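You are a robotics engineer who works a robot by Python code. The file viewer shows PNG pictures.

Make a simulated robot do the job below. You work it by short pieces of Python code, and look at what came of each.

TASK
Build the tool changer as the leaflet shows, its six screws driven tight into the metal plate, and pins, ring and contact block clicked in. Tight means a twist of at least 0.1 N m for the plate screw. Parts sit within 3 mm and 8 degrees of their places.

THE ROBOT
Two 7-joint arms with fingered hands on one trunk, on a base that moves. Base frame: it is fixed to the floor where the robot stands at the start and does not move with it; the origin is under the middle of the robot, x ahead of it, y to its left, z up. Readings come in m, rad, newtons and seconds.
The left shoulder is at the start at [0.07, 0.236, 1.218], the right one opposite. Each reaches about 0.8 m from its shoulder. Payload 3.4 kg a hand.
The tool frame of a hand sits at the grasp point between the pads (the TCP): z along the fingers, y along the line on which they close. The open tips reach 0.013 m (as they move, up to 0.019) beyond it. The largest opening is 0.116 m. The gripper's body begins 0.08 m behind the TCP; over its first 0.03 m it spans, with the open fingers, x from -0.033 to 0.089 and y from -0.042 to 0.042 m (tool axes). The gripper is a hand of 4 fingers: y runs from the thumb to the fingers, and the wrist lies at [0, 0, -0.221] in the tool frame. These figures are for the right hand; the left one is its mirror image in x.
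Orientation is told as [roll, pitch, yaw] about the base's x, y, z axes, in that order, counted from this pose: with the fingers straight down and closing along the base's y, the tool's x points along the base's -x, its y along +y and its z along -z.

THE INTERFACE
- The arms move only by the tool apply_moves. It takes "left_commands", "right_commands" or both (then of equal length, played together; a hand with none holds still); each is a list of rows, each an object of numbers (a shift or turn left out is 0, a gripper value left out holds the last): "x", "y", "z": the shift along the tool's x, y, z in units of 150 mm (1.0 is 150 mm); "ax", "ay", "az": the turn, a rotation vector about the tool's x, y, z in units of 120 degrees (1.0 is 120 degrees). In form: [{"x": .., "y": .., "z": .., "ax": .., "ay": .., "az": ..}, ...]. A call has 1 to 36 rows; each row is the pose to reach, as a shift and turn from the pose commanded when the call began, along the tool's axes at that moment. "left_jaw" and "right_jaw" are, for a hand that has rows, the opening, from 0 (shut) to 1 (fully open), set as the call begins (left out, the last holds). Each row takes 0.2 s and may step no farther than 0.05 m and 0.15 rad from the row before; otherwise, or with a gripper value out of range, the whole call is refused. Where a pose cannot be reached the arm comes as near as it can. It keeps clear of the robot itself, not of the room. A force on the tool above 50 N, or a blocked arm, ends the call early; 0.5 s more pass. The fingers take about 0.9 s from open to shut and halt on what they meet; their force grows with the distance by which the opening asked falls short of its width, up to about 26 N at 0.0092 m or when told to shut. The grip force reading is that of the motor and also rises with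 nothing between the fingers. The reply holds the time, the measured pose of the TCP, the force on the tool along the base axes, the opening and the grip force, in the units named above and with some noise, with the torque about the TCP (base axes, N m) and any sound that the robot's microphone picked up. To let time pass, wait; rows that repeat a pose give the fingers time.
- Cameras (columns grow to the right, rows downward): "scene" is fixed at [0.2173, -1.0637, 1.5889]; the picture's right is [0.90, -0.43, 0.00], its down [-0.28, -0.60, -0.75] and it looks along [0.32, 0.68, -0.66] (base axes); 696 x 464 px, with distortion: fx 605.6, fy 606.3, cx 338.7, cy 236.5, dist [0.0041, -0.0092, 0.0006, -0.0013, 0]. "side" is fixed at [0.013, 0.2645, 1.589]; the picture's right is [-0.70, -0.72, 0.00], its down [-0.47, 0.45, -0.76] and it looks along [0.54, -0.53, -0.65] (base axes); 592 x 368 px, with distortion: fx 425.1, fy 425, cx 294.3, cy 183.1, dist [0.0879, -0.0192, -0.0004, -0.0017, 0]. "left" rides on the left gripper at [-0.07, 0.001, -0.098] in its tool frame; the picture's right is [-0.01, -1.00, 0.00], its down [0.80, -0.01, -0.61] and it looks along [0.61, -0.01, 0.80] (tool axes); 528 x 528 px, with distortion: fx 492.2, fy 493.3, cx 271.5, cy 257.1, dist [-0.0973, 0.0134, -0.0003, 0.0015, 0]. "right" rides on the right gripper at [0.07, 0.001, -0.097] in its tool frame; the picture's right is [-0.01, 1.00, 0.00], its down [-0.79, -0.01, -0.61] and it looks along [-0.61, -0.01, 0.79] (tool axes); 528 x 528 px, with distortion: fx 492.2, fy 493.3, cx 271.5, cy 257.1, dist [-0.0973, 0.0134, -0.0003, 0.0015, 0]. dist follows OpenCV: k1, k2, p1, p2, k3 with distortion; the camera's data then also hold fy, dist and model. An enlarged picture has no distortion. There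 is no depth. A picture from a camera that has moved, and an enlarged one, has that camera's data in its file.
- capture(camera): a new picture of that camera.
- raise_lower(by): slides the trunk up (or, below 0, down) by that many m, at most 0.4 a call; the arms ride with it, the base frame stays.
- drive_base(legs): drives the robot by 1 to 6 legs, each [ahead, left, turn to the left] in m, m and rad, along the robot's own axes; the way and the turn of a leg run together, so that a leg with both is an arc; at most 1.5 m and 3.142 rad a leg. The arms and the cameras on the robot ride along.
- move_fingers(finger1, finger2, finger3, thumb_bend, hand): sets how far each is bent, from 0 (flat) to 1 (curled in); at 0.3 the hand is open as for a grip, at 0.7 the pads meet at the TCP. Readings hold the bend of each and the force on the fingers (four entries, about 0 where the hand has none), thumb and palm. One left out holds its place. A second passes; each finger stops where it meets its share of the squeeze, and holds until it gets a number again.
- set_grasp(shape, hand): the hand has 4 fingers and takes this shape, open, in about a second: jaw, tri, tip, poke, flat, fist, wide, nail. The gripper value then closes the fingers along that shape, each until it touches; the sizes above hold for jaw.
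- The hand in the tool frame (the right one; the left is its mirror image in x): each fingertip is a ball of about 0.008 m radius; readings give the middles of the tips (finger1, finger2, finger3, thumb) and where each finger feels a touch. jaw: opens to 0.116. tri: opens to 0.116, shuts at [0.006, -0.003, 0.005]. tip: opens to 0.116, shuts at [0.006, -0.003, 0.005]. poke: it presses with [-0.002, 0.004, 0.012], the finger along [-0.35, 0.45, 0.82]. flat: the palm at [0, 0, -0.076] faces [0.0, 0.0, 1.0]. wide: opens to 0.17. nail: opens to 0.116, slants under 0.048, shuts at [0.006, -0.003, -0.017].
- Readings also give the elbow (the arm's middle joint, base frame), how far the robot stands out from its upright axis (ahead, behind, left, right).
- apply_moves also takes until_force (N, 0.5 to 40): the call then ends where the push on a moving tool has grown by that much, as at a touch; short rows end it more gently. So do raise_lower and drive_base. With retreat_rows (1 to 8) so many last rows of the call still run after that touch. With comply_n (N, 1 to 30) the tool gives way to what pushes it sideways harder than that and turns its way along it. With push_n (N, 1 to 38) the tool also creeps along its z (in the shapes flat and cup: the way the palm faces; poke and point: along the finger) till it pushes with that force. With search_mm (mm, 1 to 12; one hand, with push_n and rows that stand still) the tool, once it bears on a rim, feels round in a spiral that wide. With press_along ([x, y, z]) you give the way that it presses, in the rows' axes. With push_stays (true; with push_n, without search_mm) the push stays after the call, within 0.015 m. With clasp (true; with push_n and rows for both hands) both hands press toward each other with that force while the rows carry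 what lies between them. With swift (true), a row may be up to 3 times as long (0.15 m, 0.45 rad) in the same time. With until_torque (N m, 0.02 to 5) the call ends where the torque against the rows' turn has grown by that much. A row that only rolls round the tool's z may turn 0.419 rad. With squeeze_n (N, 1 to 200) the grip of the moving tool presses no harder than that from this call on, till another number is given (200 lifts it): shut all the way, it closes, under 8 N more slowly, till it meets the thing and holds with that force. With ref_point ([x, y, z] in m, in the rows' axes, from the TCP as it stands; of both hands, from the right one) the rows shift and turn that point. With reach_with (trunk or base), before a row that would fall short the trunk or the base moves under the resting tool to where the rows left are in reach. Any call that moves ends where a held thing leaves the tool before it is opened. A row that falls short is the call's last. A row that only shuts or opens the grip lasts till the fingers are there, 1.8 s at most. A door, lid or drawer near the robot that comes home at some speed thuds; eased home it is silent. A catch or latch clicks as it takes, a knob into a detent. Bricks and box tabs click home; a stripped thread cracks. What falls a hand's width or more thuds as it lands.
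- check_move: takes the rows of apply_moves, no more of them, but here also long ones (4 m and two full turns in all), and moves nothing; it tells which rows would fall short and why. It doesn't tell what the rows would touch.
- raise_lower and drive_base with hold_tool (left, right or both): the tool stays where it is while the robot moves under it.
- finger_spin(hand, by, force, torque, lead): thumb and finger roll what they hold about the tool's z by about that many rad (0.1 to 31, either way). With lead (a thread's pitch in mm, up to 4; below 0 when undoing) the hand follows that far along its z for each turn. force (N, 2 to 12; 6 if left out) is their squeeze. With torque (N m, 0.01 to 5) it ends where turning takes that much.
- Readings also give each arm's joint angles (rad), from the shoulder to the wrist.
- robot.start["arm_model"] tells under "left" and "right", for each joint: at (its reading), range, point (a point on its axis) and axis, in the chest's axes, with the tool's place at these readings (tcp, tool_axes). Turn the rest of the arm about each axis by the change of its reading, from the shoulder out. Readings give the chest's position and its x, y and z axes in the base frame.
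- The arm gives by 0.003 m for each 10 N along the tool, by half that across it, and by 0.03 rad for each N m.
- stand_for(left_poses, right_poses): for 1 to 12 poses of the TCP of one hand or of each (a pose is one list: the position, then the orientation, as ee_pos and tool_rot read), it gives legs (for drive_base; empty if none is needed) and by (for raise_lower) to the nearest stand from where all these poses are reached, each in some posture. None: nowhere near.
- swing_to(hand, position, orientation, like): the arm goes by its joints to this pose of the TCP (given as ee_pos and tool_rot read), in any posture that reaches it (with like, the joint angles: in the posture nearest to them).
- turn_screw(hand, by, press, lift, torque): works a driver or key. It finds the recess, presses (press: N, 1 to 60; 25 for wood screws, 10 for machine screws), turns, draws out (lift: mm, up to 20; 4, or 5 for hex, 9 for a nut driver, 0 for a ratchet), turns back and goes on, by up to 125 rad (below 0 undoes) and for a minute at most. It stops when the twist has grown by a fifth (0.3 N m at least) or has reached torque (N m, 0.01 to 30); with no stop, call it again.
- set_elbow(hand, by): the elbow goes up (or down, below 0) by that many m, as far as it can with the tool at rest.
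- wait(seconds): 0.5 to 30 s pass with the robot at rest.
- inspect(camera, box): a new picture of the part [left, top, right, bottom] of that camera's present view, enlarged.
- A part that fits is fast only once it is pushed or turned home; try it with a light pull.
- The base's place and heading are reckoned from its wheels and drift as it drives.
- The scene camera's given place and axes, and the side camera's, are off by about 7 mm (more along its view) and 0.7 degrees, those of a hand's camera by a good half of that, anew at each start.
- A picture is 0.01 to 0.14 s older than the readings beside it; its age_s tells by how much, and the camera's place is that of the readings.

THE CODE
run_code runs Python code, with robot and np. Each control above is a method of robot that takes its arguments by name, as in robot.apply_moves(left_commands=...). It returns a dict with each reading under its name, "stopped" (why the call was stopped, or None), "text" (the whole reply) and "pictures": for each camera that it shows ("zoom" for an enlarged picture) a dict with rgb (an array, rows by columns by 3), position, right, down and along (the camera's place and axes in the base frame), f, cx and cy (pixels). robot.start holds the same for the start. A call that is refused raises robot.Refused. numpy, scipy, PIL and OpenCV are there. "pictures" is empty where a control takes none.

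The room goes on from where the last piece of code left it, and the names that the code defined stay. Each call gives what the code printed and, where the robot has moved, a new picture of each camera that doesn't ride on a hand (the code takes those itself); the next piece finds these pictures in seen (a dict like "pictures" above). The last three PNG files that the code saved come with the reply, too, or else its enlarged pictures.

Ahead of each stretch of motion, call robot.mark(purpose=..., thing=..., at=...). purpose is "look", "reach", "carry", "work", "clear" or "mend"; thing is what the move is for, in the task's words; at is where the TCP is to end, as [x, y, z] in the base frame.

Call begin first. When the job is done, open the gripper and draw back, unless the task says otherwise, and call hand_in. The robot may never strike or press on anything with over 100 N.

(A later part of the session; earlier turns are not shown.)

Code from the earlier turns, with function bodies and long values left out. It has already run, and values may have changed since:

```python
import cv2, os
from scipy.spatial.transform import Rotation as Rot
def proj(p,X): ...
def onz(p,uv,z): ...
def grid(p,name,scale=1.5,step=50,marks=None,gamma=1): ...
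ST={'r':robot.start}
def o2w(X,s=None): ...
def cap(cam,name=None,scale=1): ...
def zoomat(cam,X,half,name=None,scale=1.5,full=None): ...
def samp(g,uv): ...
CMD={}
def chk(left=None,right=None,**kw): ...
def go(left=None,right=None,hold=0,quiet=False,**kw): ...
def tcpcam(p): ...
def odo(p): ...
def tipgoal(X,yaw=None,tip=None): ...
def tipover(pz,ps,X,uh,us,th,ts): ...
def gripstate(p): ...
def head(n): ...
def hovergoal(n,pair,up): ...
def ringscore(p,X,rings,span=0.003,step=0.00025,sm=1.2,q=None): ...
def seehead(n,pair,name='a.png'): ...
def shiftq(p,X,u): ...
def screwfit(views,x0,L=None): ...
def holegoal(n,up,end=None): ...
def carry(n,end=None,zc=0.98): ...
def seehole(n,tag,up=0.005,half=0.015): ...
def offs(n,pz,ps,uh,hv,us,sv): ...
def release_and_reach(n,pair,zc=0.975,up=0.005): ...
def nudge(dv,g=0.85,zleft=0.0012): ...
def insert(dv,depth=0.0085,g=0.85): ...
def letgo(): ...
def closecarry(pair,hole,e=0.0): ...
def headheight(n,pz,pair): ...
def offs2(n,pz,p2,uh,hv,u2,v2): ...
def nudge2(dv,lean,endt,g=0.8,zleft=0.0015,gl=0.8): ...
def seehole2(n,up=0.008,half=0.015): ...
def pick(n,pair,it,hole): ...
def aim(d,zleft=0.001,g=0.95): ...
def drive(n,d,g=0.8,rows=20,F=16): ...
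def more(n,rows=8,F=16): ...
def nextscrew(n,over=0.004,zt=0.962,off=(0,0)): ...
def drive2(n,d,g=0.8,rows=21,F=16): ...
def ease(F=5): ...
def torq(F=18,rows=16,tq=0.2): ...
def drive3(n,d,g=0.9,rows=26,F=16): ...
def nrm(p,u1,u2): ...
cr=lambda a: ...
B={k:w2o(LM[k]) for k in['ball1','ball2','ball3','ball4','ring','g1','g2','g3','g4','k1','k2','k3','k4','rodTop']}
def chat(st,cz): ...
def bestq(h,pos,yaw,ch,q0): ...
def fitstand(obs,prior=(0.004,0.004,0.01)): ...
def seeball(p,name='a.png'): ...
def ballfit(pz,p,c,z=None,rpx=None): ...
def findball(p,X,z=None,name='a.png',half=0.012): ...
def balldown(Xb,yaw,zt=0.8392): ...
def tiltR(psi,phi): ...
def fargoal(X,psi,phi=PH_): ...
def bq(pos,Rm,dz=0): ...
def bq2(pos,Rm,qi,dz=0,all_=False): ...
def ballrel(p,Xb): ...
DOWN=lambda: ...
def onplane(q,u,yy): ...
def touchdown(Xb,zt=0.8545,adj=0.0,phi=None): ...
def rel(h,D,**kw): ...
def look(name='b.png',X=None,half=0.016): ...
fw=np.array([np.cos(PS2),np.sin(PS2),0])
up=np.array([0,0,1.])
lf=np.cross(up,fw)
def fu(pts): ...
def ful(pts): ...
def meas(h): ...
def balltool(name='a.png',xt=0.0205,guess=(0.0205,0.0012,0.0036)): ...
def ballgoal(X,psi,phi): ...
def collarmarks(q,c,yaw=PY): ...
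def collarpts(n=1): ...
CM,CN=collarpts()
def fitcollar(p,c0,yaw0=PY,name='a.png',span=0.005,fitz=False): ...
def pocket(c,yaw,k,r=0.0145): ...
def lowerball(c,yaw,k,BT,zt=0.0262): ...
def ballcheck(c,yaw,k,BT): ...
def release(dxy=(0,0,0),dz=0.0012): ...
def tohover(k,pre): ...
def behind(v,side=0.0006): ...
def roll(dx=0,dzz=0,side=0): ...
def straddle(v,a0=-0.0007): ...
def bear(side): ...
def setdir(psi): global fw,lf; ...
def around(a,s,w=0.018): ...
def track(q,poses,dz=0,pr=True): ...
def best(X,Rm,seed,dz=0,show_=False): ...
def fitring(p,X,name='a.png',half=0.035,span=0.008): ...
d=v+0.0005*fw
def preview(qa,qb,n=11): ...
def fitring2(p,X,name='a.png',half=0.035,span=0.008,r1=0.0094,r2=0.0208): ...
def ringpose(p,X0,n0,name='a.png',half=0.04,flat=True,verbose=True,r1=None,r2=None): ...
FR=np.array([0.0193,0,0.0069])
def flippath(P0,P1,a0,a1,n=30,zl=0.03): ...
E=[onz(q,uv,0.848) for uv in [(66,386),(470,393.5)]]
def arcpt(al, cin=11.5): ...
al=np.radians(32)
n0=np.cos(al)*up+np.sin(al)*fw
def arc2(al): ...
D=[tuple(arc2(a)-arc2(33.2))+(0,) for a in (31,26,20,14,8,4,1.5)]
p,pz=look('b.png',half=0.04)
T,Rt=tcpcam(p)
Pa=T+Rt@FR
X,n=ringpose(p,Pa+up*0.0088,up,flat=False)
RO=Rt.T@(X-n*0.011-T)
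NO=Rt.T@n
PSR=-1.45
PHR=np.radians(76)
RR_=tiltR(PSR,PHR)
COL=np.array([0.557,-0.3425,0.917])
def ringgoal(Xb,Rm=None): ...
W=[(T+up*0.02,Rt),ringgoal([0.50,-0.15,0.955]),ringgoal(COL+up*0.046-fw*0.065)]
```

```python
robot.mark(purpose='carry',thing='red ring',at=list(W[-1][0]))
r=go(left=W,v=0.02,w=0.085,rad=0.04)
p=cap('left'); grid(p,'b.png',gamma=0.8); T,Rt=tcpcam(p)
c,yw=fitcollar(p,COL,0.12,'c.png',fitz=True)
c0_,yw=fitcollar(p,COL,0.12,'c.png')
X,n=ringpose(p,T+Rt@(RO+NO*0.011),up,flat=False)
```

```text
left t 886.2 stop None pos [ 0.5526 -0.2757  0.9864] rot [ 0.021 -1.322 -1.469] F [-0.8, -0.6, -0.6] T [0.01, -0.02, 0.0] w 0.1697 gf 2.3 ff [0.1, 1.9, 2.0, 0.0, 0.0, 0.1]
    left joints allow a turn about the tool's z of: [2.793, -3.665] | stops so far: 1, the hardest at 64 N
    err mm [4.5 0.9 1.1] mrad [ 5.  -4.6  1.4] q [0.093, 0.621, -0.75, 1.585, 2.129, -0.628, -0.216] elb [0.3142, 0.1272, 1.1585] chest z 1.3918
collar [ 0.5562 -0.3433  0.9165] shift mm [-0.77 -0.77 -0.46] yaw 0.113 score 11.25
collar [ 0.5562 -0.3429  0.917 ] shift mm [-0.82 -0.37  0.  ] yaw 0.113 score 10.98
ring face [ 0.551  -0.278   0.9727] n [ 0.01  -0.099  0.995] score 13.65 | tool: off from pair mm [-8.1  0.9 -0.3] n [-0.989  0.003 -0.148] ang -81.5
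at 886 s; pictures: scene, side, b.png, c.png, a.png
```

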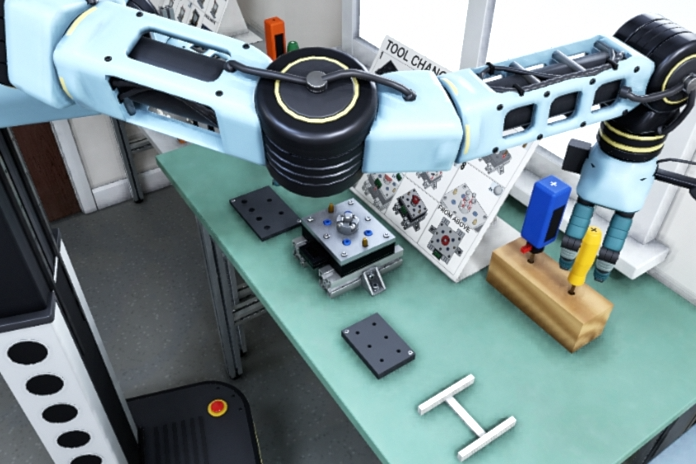

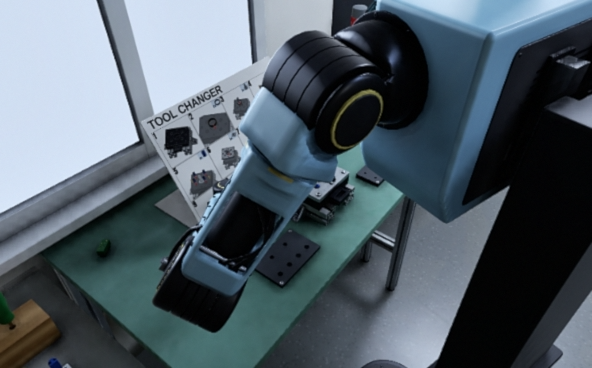

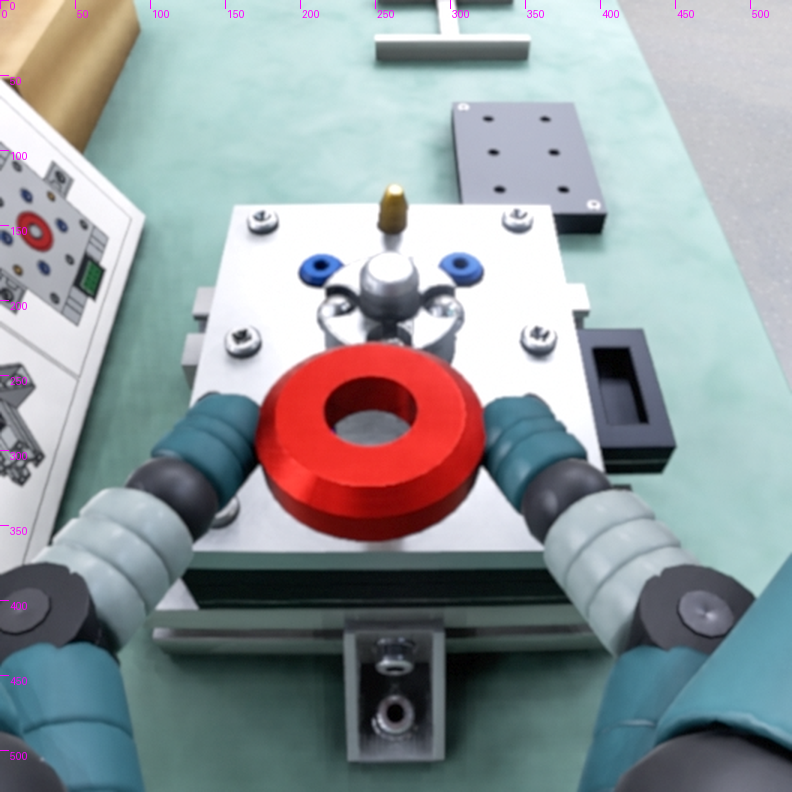

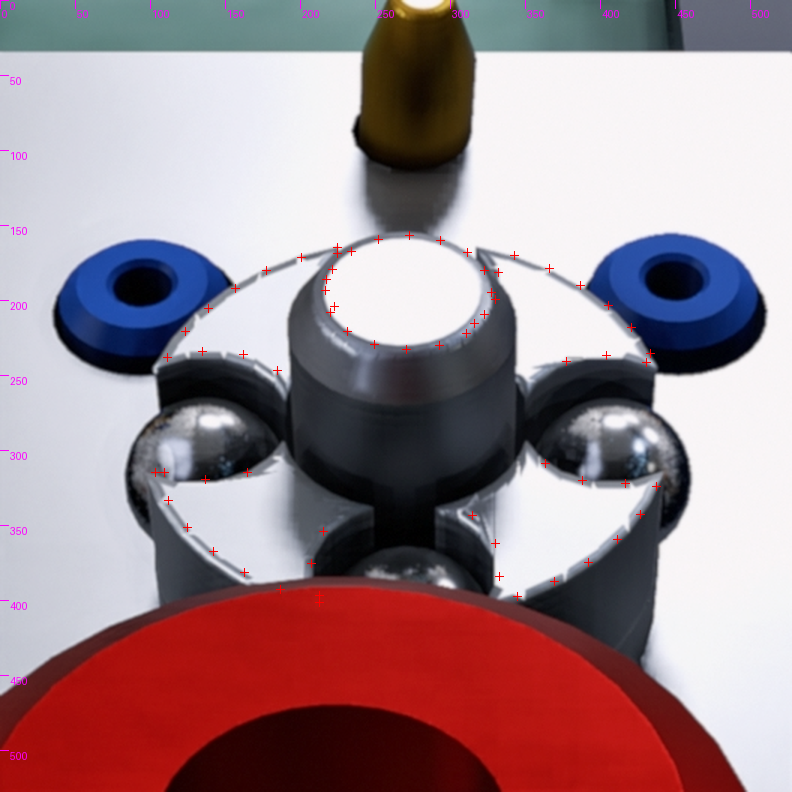

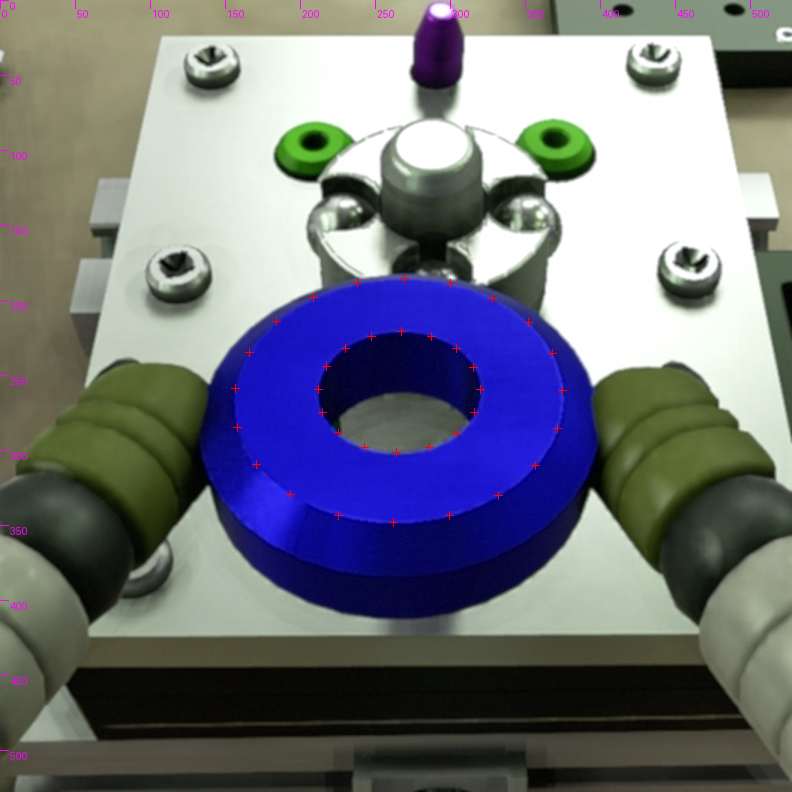

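```python
RO=Rt.T@(X-n*0.011-T); NO=Rt.T@n; COL=np.array([0.5562,-0.3430,0.917])
RR_=tiltR(PSR,np.radians(81)); print(RR_@NO)
CMD['left']=(T,Rt)
W=[ringgoal(COL+up*0.044-fw*0.008),ringgoal(COL+up*0.036)]
chk(left=W+[ringgoal(COL+up*0.018)],v=0.015,w=0.05,rad=0.01)
robot.mark(purpose='carry',thing='red ring',at=list(W[-1][0]))
r=go(left=W,v=0.015,w=0.05,rad=0.01)
p=cap('left'); T,Rt=tcpcam(p)
X,n=ringpose(p,T+Rt@(RO+NO*0.011),up,flat=False)
print('bottom vs collar',(X-n*0.011-COL)*1e3)
pz=zoomat('left',o2w(COL+up*0.025),0.055,full=p); q=odo(pz)
Rz=Rot.from_rotvec([0,0,0.115]).as_matrix()
grid(pz,'b.png',gamma=0.8,marks=proj(q,np.r_[(COL+CM@Rz.T)[::3],[COL+Rz@[0,0.04,0.015],COL+Rz@[0,-0.04,0.015]]]))
```

```text
[ 0.004  -0.0084  1.    ]
8 rows: every row is in reach
left fingertips at the last pose, as now bent (base frame): [[0.648, -0.32, 0.98], [0.584, -0.341, 0.94], [0.531, -0.348, 0.94], [0.464, -0.344, 0.98]]
left t 887.9 stop None pos [ 0.556  -0.3405  0.9775] rot [-0.005 -1.414 -1.447] F [0.6, -0.2, -0.6] T [0.0, 0.03, 0.0] w 0.1697 gf 2.0 ff [0.1, 1.9, 1.9, 0.0, 0.0, 0.0]
    left joints allow a turn about the tool's z of: [2.793, -3.665] | stops so far: 1, the hardest at 64 N
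    err mm [ 1.  -0.5  2.2] mrad [-0.4  0.7 -1.9] q [0.15, 0.387, -0.766, 1.379, 2.15, -0.661, -0.34] elb [0.3253, 0.0702, 1.1358] chest z 1.3896
ring face [ 0.5575 -0.345   0.9648] n [ 0.005 -0.008  1.   ] score 13.56 | tool: off from pair mm [-8.1  0.9 -0.5] n [-0.989  0.003 -0.149] ang -81.5
bottom vs collar [ 1.2811 -1.9589 36.7821]
at 888 s; pictures: scene, side, a.png, b.png
```

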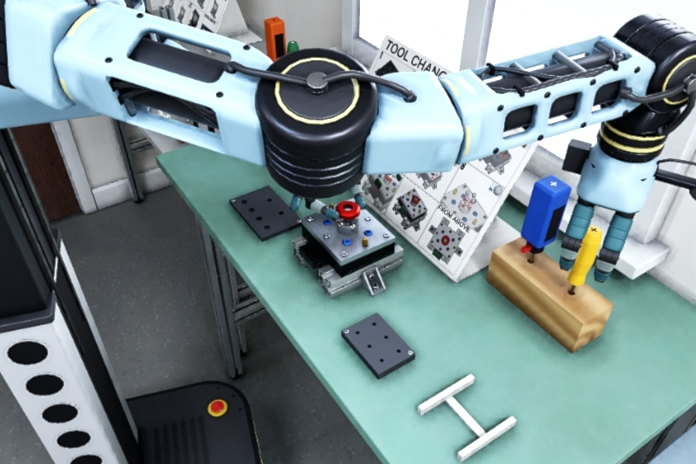

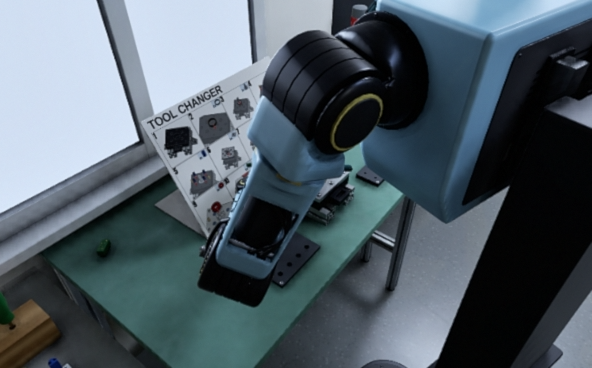

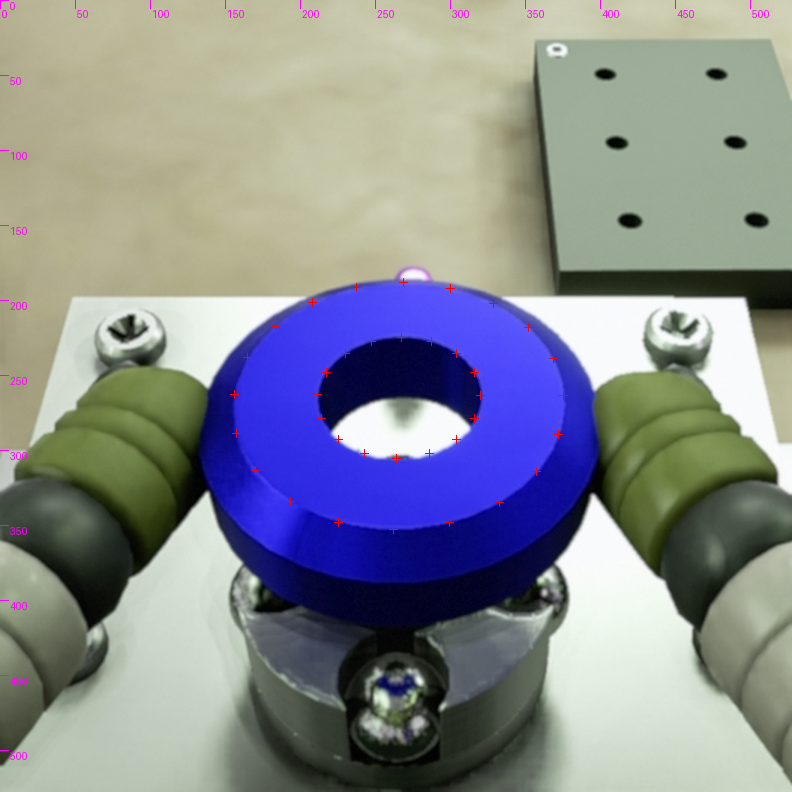

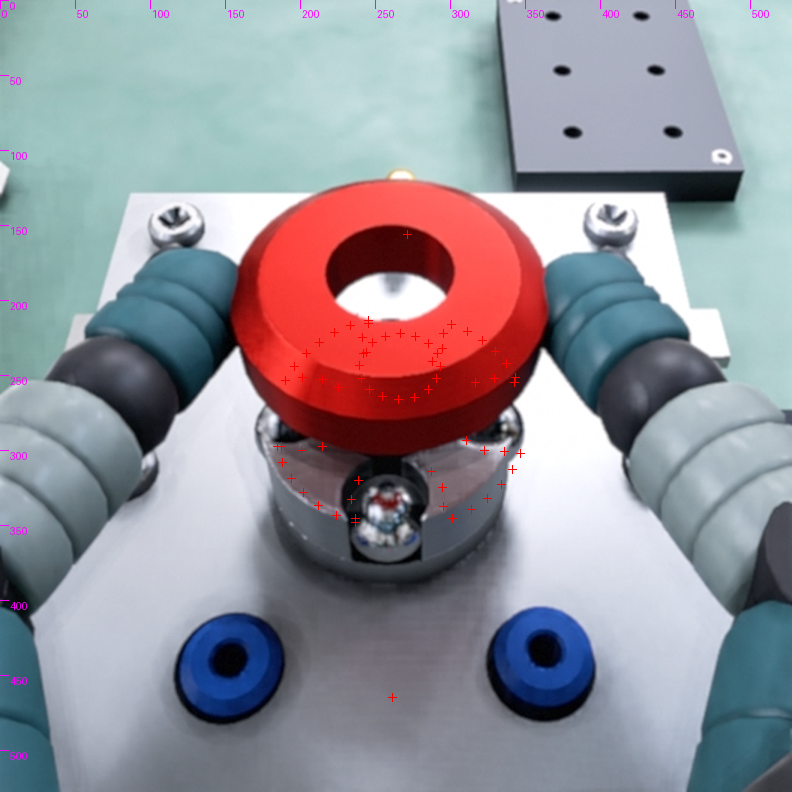

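```python
def fitcollar2(p,c0,yaw0=0.115,name='a.png',span=0.003):
    pz=zoomat(p['cam'],o2w(c0+[0,0,0.018]),0.03,full=p); q=odo(pz); im=pz['rgb'].astype(np.float32)
    g=cv2.GaussianBlur(im.mean(2),(0,0),1.2); gx=cv2.Sobel(g,cv2.CV_32F,1,0); gy=cv2.Sobel(g,cv2.CV_32F,0,1)
    bad=(im[...,0]>2.2*im[...,1]+8)|(((im[...,1]-im[...,0])>14)&((im[...,2]-im[...,1])<22)); ok=1-cv2.dilate(cv2.morphologyEx(bad.astype(np.uint8),cv2.MORPH_OPEN,np.ones((5,5))),np.ones((11,11))).astype(np.float32)
    Rz=Rot.from_rotvec([0,0,yaw0]).as_matrix(); M=CM@Rz.T; N=CN@Rz.T; k=samp(ok,proj(q,c0+M))>0.9; k&=(proj(q,c0+M)[:,1]>proj(q,c0+[0,0,0.018])[0,1]); M=M[k]; N=N[k]
    def sc(x):
        X=c0+x+M; A=proj(q,X); D=proj(q,X+N*3e-4)-A; D/=np.linalg.norm(D,axis=1)[:,None]
        return np.sqrt(np.abs(samp(gx,A)*D[:,0]+samp(gy,A)*D[:,1])).mean()
    s,b=max((sc(np.array([i,j,0])),(i,j,0)) for i in np.arange(-span,span+1e-9,0.00015) for j in np.arange(-span,span+1e-9,0.00015))
    grid(pz,name,gamma=0.8,marks=proj(q,c0+b+M)[::2]); print('collar',np.round(c0+b,4),round(s,2),len(M)); return c0+b
c=fitcollar2(p,COL)
d=X-n*0.011-c; print('ring bottom - collar: fwd,left,up',d@fw*1e3,d@lf*1e3,d[2]*1e3)
q=odo(pz); B=[onz(q,uv,0.919) for uv in [(153,442),(362,436)]]; print(B)
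for b_,nm in zip(B,['b.png','c.png']): grid(zoomat('left',o2w(b_),0.014,full=p),nm,gamma=0.6)
```

```text
Traceback (most recent call last):
  File "code364", line 11, in <module>
    c=fitcollar2(p,COL)
  File "code364", line 2, in fitcollar2
    pz=zoomat(p['cam'],o2w(c0+[0,0,0.018]),0.03,full=p); q=odo(pz); im=pz['rgb'].astype(np.float32)
                       ~~~^^^^^^^^^^^^^^^^
  File "code20", line 8, in o2w
    return (np.array(X)-PIV)@Rz(s[2]).T+PIV+[s[0],s[1],0]
                             ~~^^^^^^
TypeError: 'numpy.ndarray' object is not callable
at 888 s; pictures: none, as the robot has not moved
```

```python
def Rz(a): return Rot.from_rotvec([0,0,a]).as_matrix()
c=fitcollar2(p,COL)
d=X-n*0.011-c; print('ring bottom - collar: fwd,left,up',d@fw*1e3,d@lf*1e3,d[2]*1e3)
q=odo(pz); B=[onz(q,uv,0.919) for uv in [(153,442),(362,436)]]; print(B)
for b_,nm in zip(B,['b.png','c.png']): grid(zoomat('left',o2w(b_),0.014,full=p),nm,gamma=0.6)
```

```text
collar [ 0.5584 -0.3433  0.917 ] 7.22 70
ring bottom - collar: fwd,left,up 1.5300171918428316 -1.1617327734699574 36.78205198297846
[array([ 0.5759, -0.3096,  0.919 ]), array([ 0.5322, -0.3161,  0.919 ])]
at 888 s; pictures: a.png, b.png, c.png
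```

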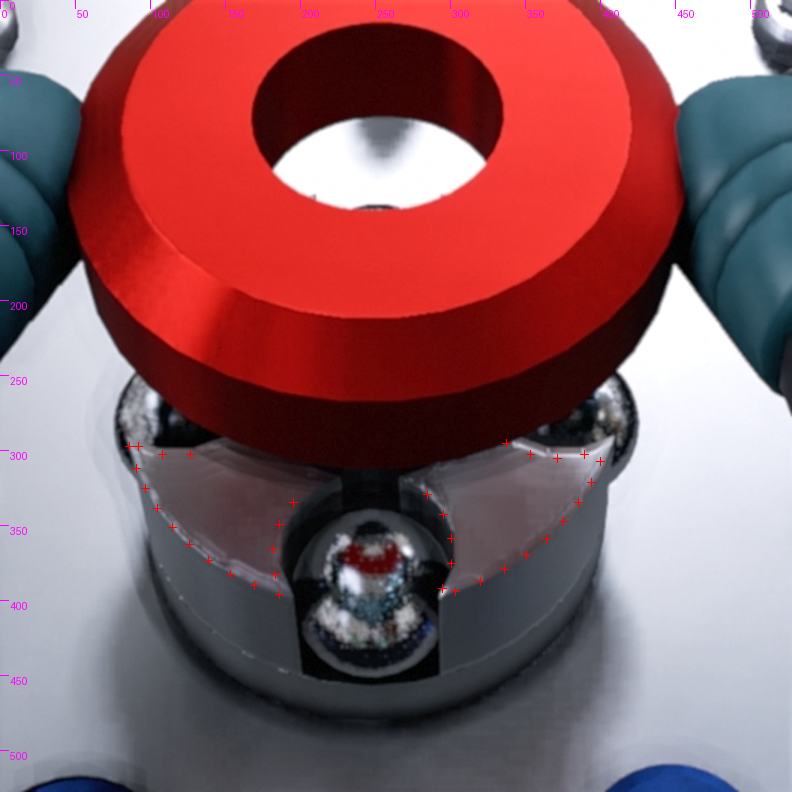

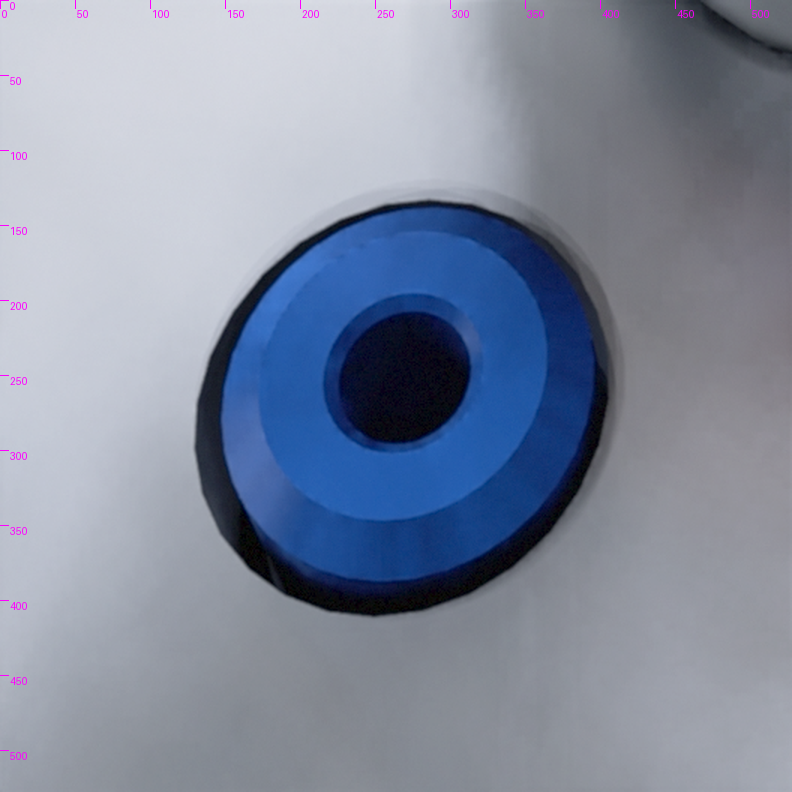

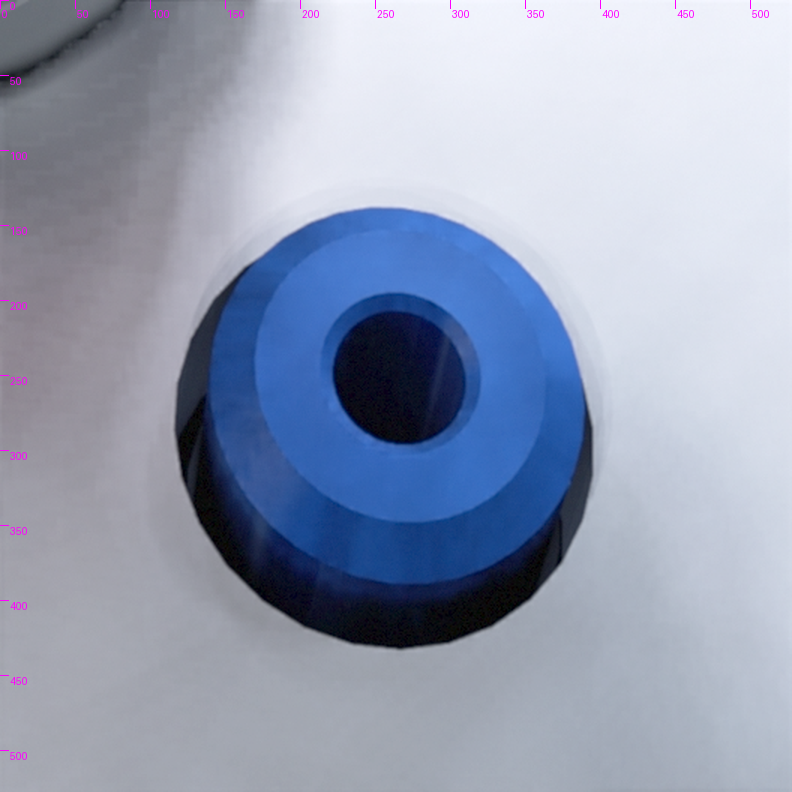

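```python
D=[(-0.7,-0.8,0.4),(-1.3,-2.5,0.8),(-1.3,-5,0.8),(-1.3,-7.5,0.8),(-1.3,-9.5,0.8),(-1.3,-11.5,0.8),(-1.3,-13,0.8)]
robot.mark(purpose='carry',thing='red ring',at=list(np.array(ST['r']['left_ee_pos'])+ful(D)[-1]))
r=rel('left',ful(D))
p=cap('left'); T,Rt=tcpcam(p)
X,n=ringpose(p,T+Rt@(RO+NO*0.011),up,flat=False)
print('bottom vs collar',(X-n*0.011-COL)*1e3)
pz=zoomat('left',o2w(COL+up*0.025),0.035,full=p); grid(pz,'b.png',gamma=0.7)
```

```text
left t 889.7 stop None pos [ 0.5562 -0.3394  0.9639] rot [-0.003 -1.414 -1.449] F [1.0, -0.5, 0.2] T [0.05, 0.0, 0.01] w 0.1697 gf 2.2 ff [0.0, 1.9, 1.9, 0.0, 0.0, 0.1]
    left joints allow a turn about the tool's z of: [2.618, -3.665] | stops so far: 1, the hardest at 64 N
   tips [[0.0199, 0.0272, 0.007], [0.0188, -0.0265, 0.0068]] touch [None, [0.0196, 0.0208, 0.0069], [0.0187, -0.0203, 0.0065], None]
ring face [ 0.5577 -0.3426  0.9523] n [ 0.006 -0.009  1.   ] score 14.71 | tool: off from pair mm [-8.   0.9 -0.4] n [-0.989  0.002 -0.148] ang -81.5
bottom vs collar [ 1.4044  0.4754 24.3088]
at 890 s; pictures: scene, side, a.png, b.png
```

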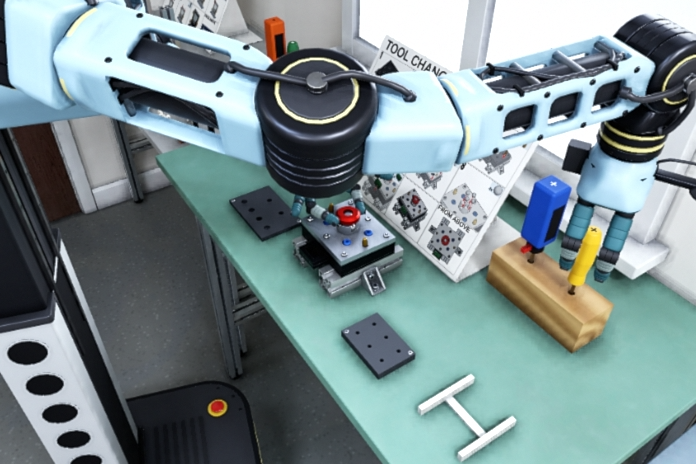

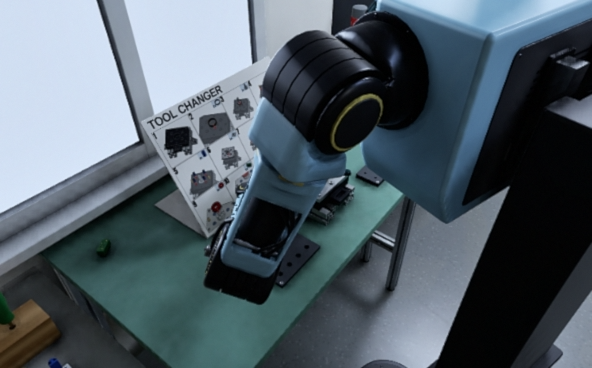

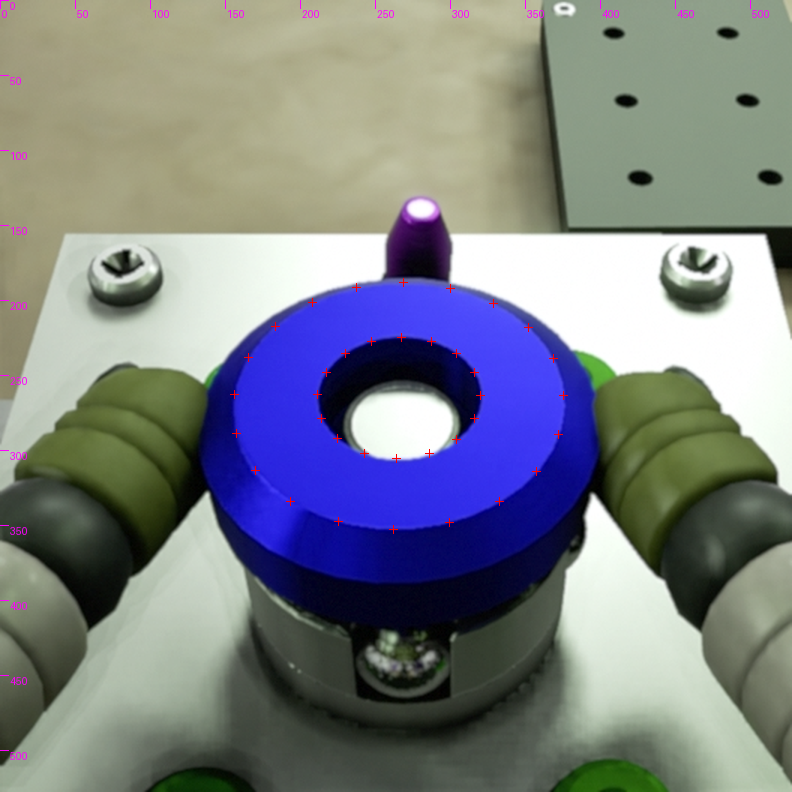

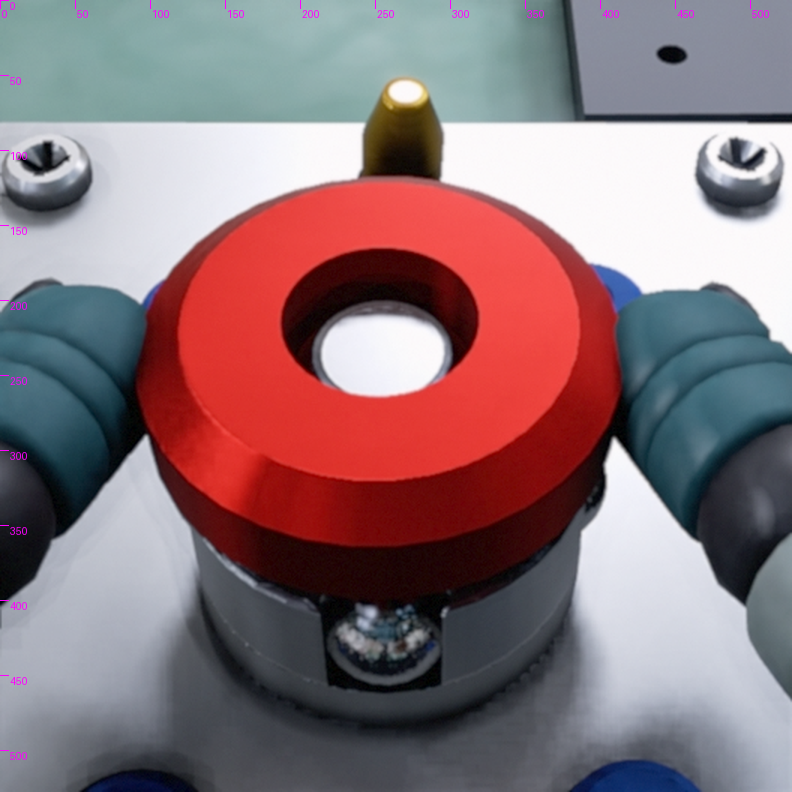

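```python
robot.mark(purpose='carry',thing='red ring',at=list(np.array(ST['r']['left_ee_pos'])-[0,0,0.003]))
r=rel('left',ful([(0,-1,0),(0,-2.2,0),(0,-3,-0.2)]))
p=cap('left'); T,Rt=tcpcam(p)
X,n=ringpose(p,T+Rt@(RO+NO*0.011),up,flat=False); print('bottom vs collar',(X-n*0.011-COL)*1e3)
robot.mark(purpose='clear',thing='red ring',at=list(np.array(ST['r']['left_ee_pos'])+[0,0,0.024]))
r=rel('left',ful([(0,0,0),(0,0,0),(0,0,0),(0,0,0),(0,2,0),(0,8,0),(0,16,0),(0,22,0),(0,24,0)]),left_jaw=0.46)
p=cap('left'); T,Rt=tcpcam(p)
X,n=ringpose(p,COL+up*0.031,up,flat=False); print('bottom vs collar',(X-n*0.011-COL)*1e3)
pz=zoomat('left',o2w(COL+up*0.025),0.04,full=p); grid(pz,'b.png',gamma=0.7)
grid(zoomat('scene',o2w(COL+up*0.02),0.06),'c.png',gamma=0.8)
```

```text
left t 890.7 stop None pos [ 0.5556 -0.3389  0.9609] rot [-0.005 -1.412 -1.445] F [0.4, 0.3, -0.6] T [-0.01, -0.02, 0.01] w 0.1697 gf 2.1 ff [0.0, 1.9, 2.0, 0.1, 0.1, 0.1]
    left joints allow a turn about the tool's z of: [2.618, -3.665] | stops so far: 1, the hardest at 64 N
   tips [[0.0199, 0.0272, 0.007], [0.0188, -0.0265, 0.0068]] touch [None, [0.0182, 0.0218, 0.007], [0.0193, -0.0202, 0.0063], None]
ring face [ 0.5571 -0.3409  0.9498] n [ 0.004 -0.012  1.   ] score 15.82 | tool: off from pair mm [-8.   0.9 -0.4] n [-0.989  0.002 -0.146] ang -81.6
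bottom vs collar [ 0.8162  2.2797 21.7592]
left t 893.8 stop None pos [ 0.5578 -0.3385  0.9851] rot [-0.005 -1.412 -1.445] F [0.5, -0.1, 0.3] T [0.0, -0.02, -0.01] w 0.0536 gf 0.0 ff [0.0, 0.0, 0.0, 0.0, 0.1, 0.1]
    left joints allow a turn about the tool's z of: [2.793, -3.665] | stops so far: 1, the hardest at 64 N
   tips [[0.0189, 0.0353, 0.0038], [0.0189, -0.0342, 0.0057]] touch None
ring face [ 0.5564 -0.3418  0.9487] n [ 0.012 -0.002  1.   ] score 15.89 | tool: off from pair mm [16.6 -0.3  2.5] n [-0.988  0.009 -0.156] ang -81.0
bottom vs collar [ 0.1015  1.2338 20.6538]
at 894 s; pictures: scene, side, a.png, b.png, c.png
```

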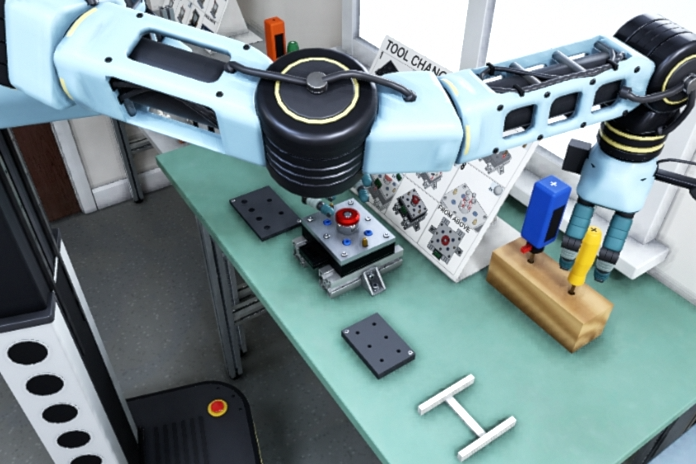

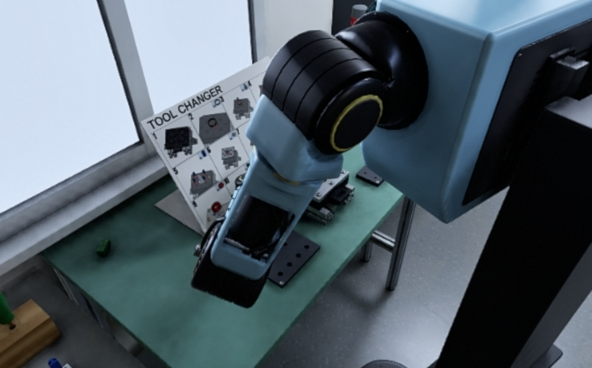

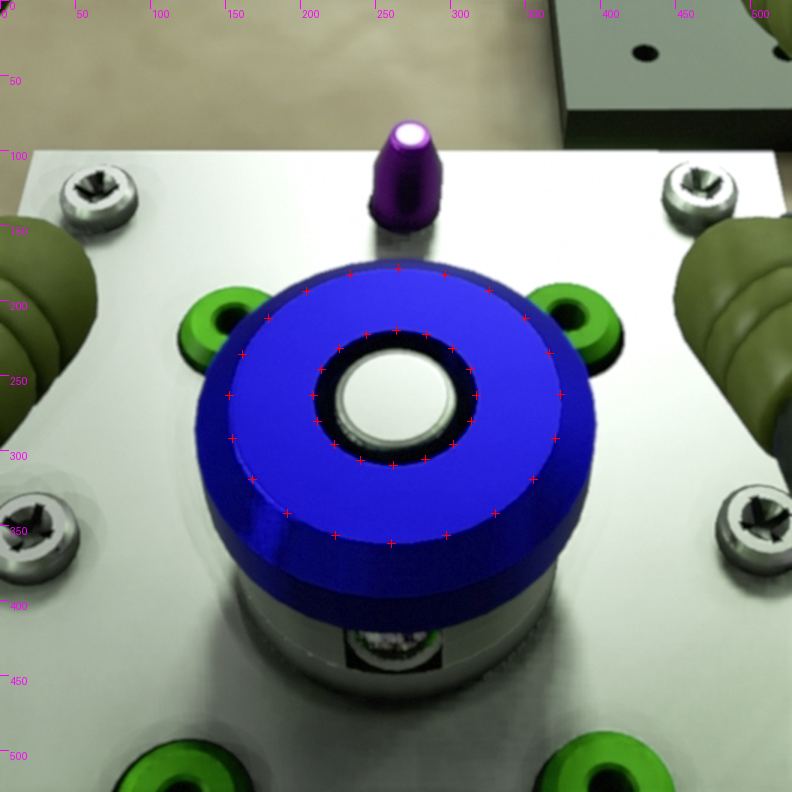

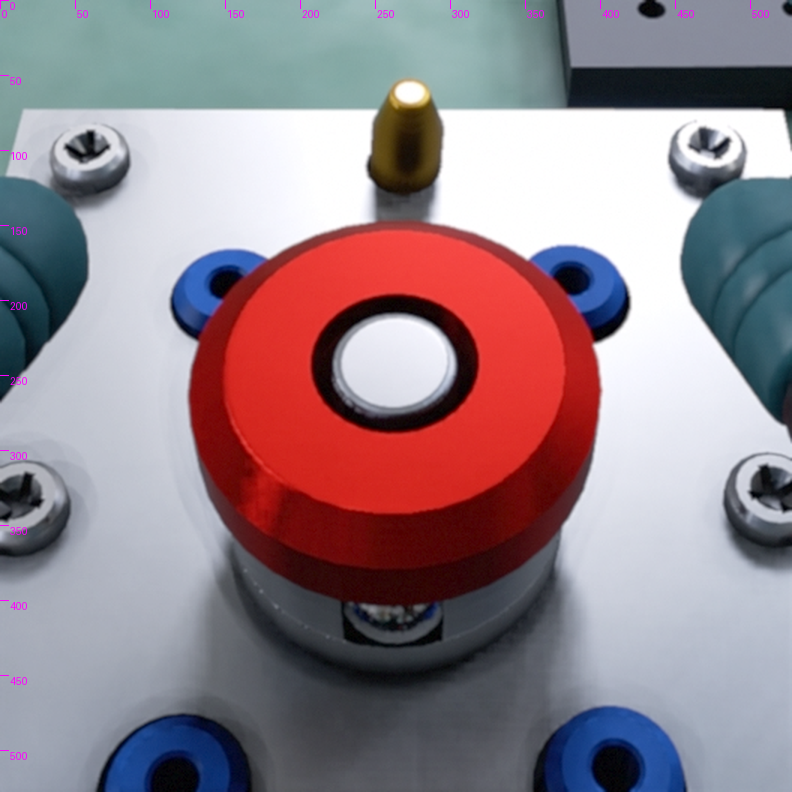

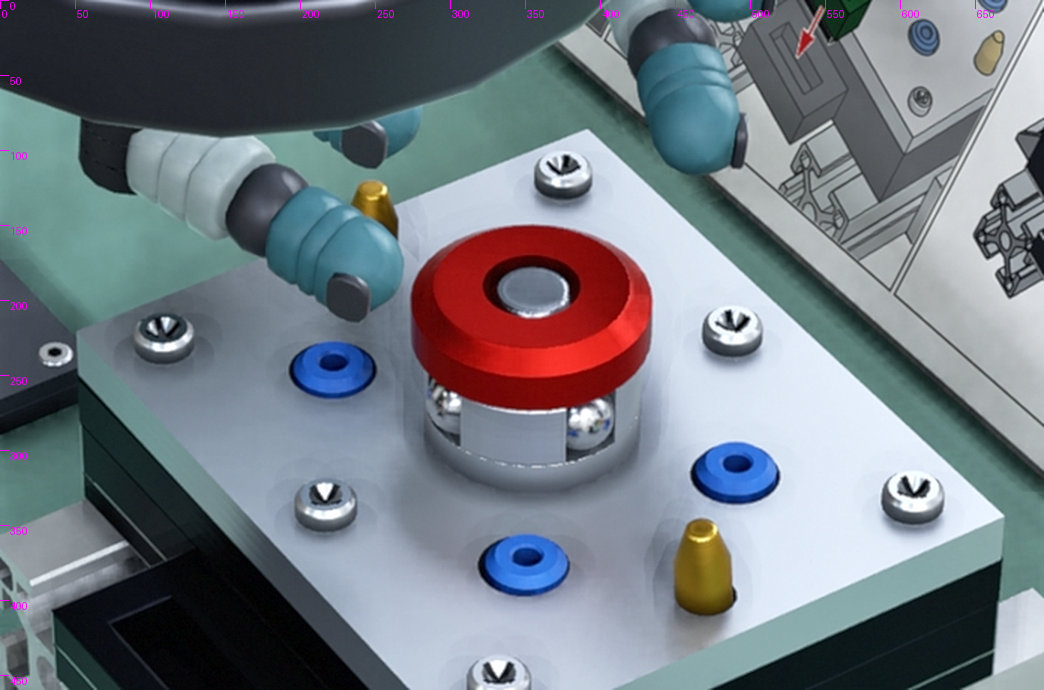

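```python
robot.mark(purpose='work',thing='red ring',at=list(np.array(ST['r']['left_ee_pos'])-[0,0,0.014]))
r=rel('left',ful([(0,-0.5,0),(0,-1.5,0),(0,-3,0),(0,-4.5,0),(0,-5.5,0)]),left_jaw=0.10,squeeze_n=200)
p=cap('left'); T,Rt=tcpcam(p)
X,n=ringpose(p,COL+up*0.0315,up,flat=False)
pz=zoomat('left',o2w(COL+up*0.025),0.04,full=p); grid(pz,'b.png',gamma=0.7)
print(r['left_fingertips'])
```

```text
left t 895.7 stop None pos [ 0.5575 -0.3404  0.9806] rot [-0.005 -1.413 -1.445] F [-0.6, 0.3, 0.5] T [-0.03, 0.02, -0.03] w 0.0118 gf 0.1 ff [0.1, 0.0, 0.0, 0.0, 0.0, 0.0]
    left joints allow a turn about the tool's z of: [2.793, -3.665] | stops so far: 1, the hardest at 64 N
   tips [[0.019, 0.013, 0.0047], [0.0192, -0.0141, 0.0045]] touch None
ring face [ 0.5566 -0.3417  0.9463] n [-0.003  0.013  1.   ] score 12.2 | tool: off from pair mm [12.9  0.3  2.5] n [-0.985 -0.003 -0.17 ] ang -80.2
[[-0.0191, 0.0127, 0.005], [0.019, 0.013, 0.0047], [0.0192, -0.0141, 0.0045], [-0.019, -0.0137, 0.0046]]
at 896 s; pictures: scene, side, a.png, b.png
```

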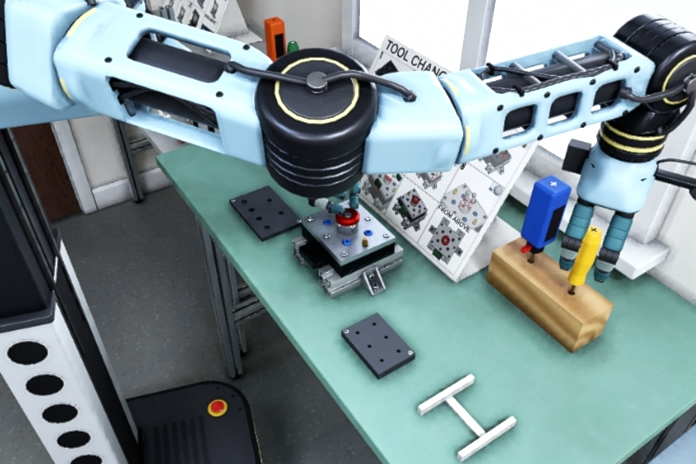

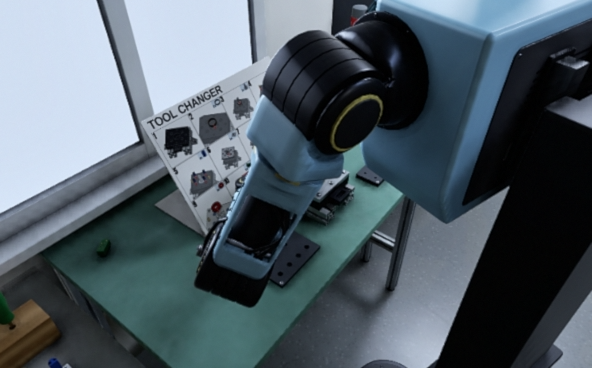

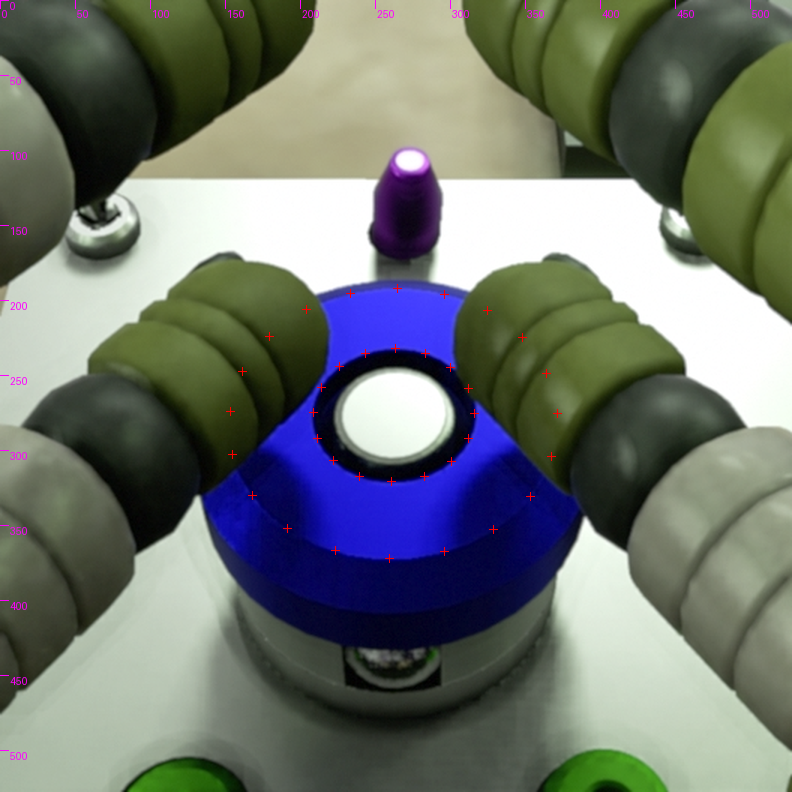

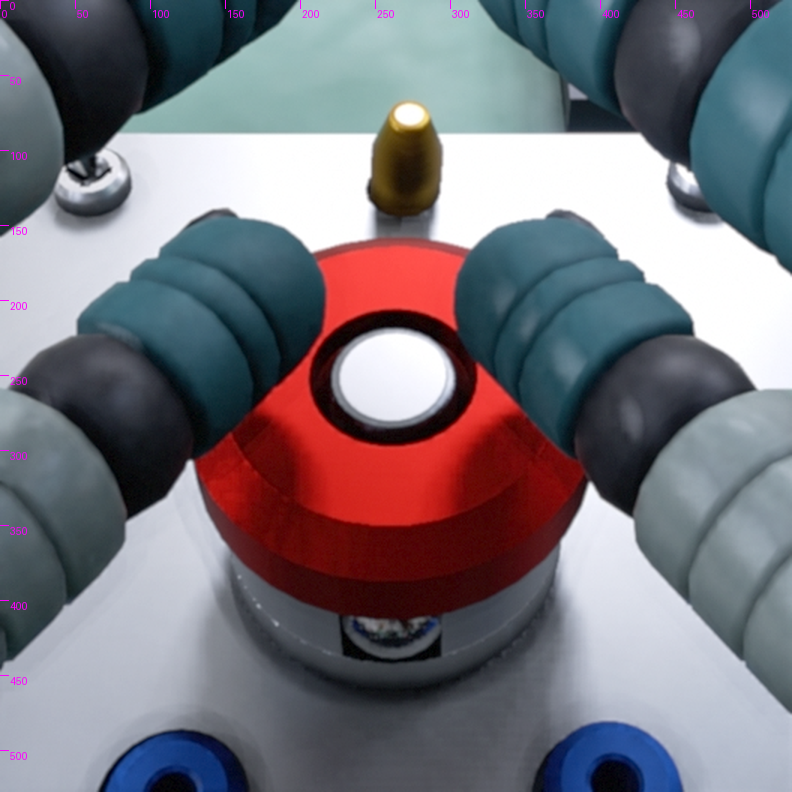

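```python
r=rel('left',ful([(0.7,-1.5,0),(1.2,-3,0)]+[(1.2,-z,0) for z in np.arange(4,17,1.0)]),until_force=20)
p=cap('left'); T,Rt=tcpcam(p)
pz=zoomat('left',o2w(COL+up*0.025),0.04,full=p); grid(pz,'b.png',gamma=0.7)
grid(zoomat('scene',o2w(COL+up*0.02),0.06),'c.png',gamma=0.8)
```

```text
left t 899.4 stop stopped in row 15 (left hand): the force on the tool changed by as much as was asked; the commanded pose now lies on the row's line, as far along as the tool got pos [ 0.5588 -0.3402  0.9731] rot [ 0.031 -1.423 -1.476] F [0.6, 1.4, 4.7] T [0.02, 0.01, 0.01] w 0.0123 gf 0.0 ff [0.0, 2.0, 2.4, 0.0, 0.0, 0.0]
    left joints allow a turn about the tool's z of: [2.618, -3.665] | heard: snap | stops so far: 1, the hardest at 64 N | stopped in row 15 (left hand): the force on the tool changed by as much as was asked; the commanded pose now lies on the row's line, as far along as the tool got
   tips [[0.0191, 0.013, 0.0038], [0.0192, -0.0141, 0.0045]] touch [None, [0.0253, 0.0125, 0.0051], [0.0263, -0.0136, 0.0053], None]
at 899 s; pictures: scene, side, b.png, c.png
```

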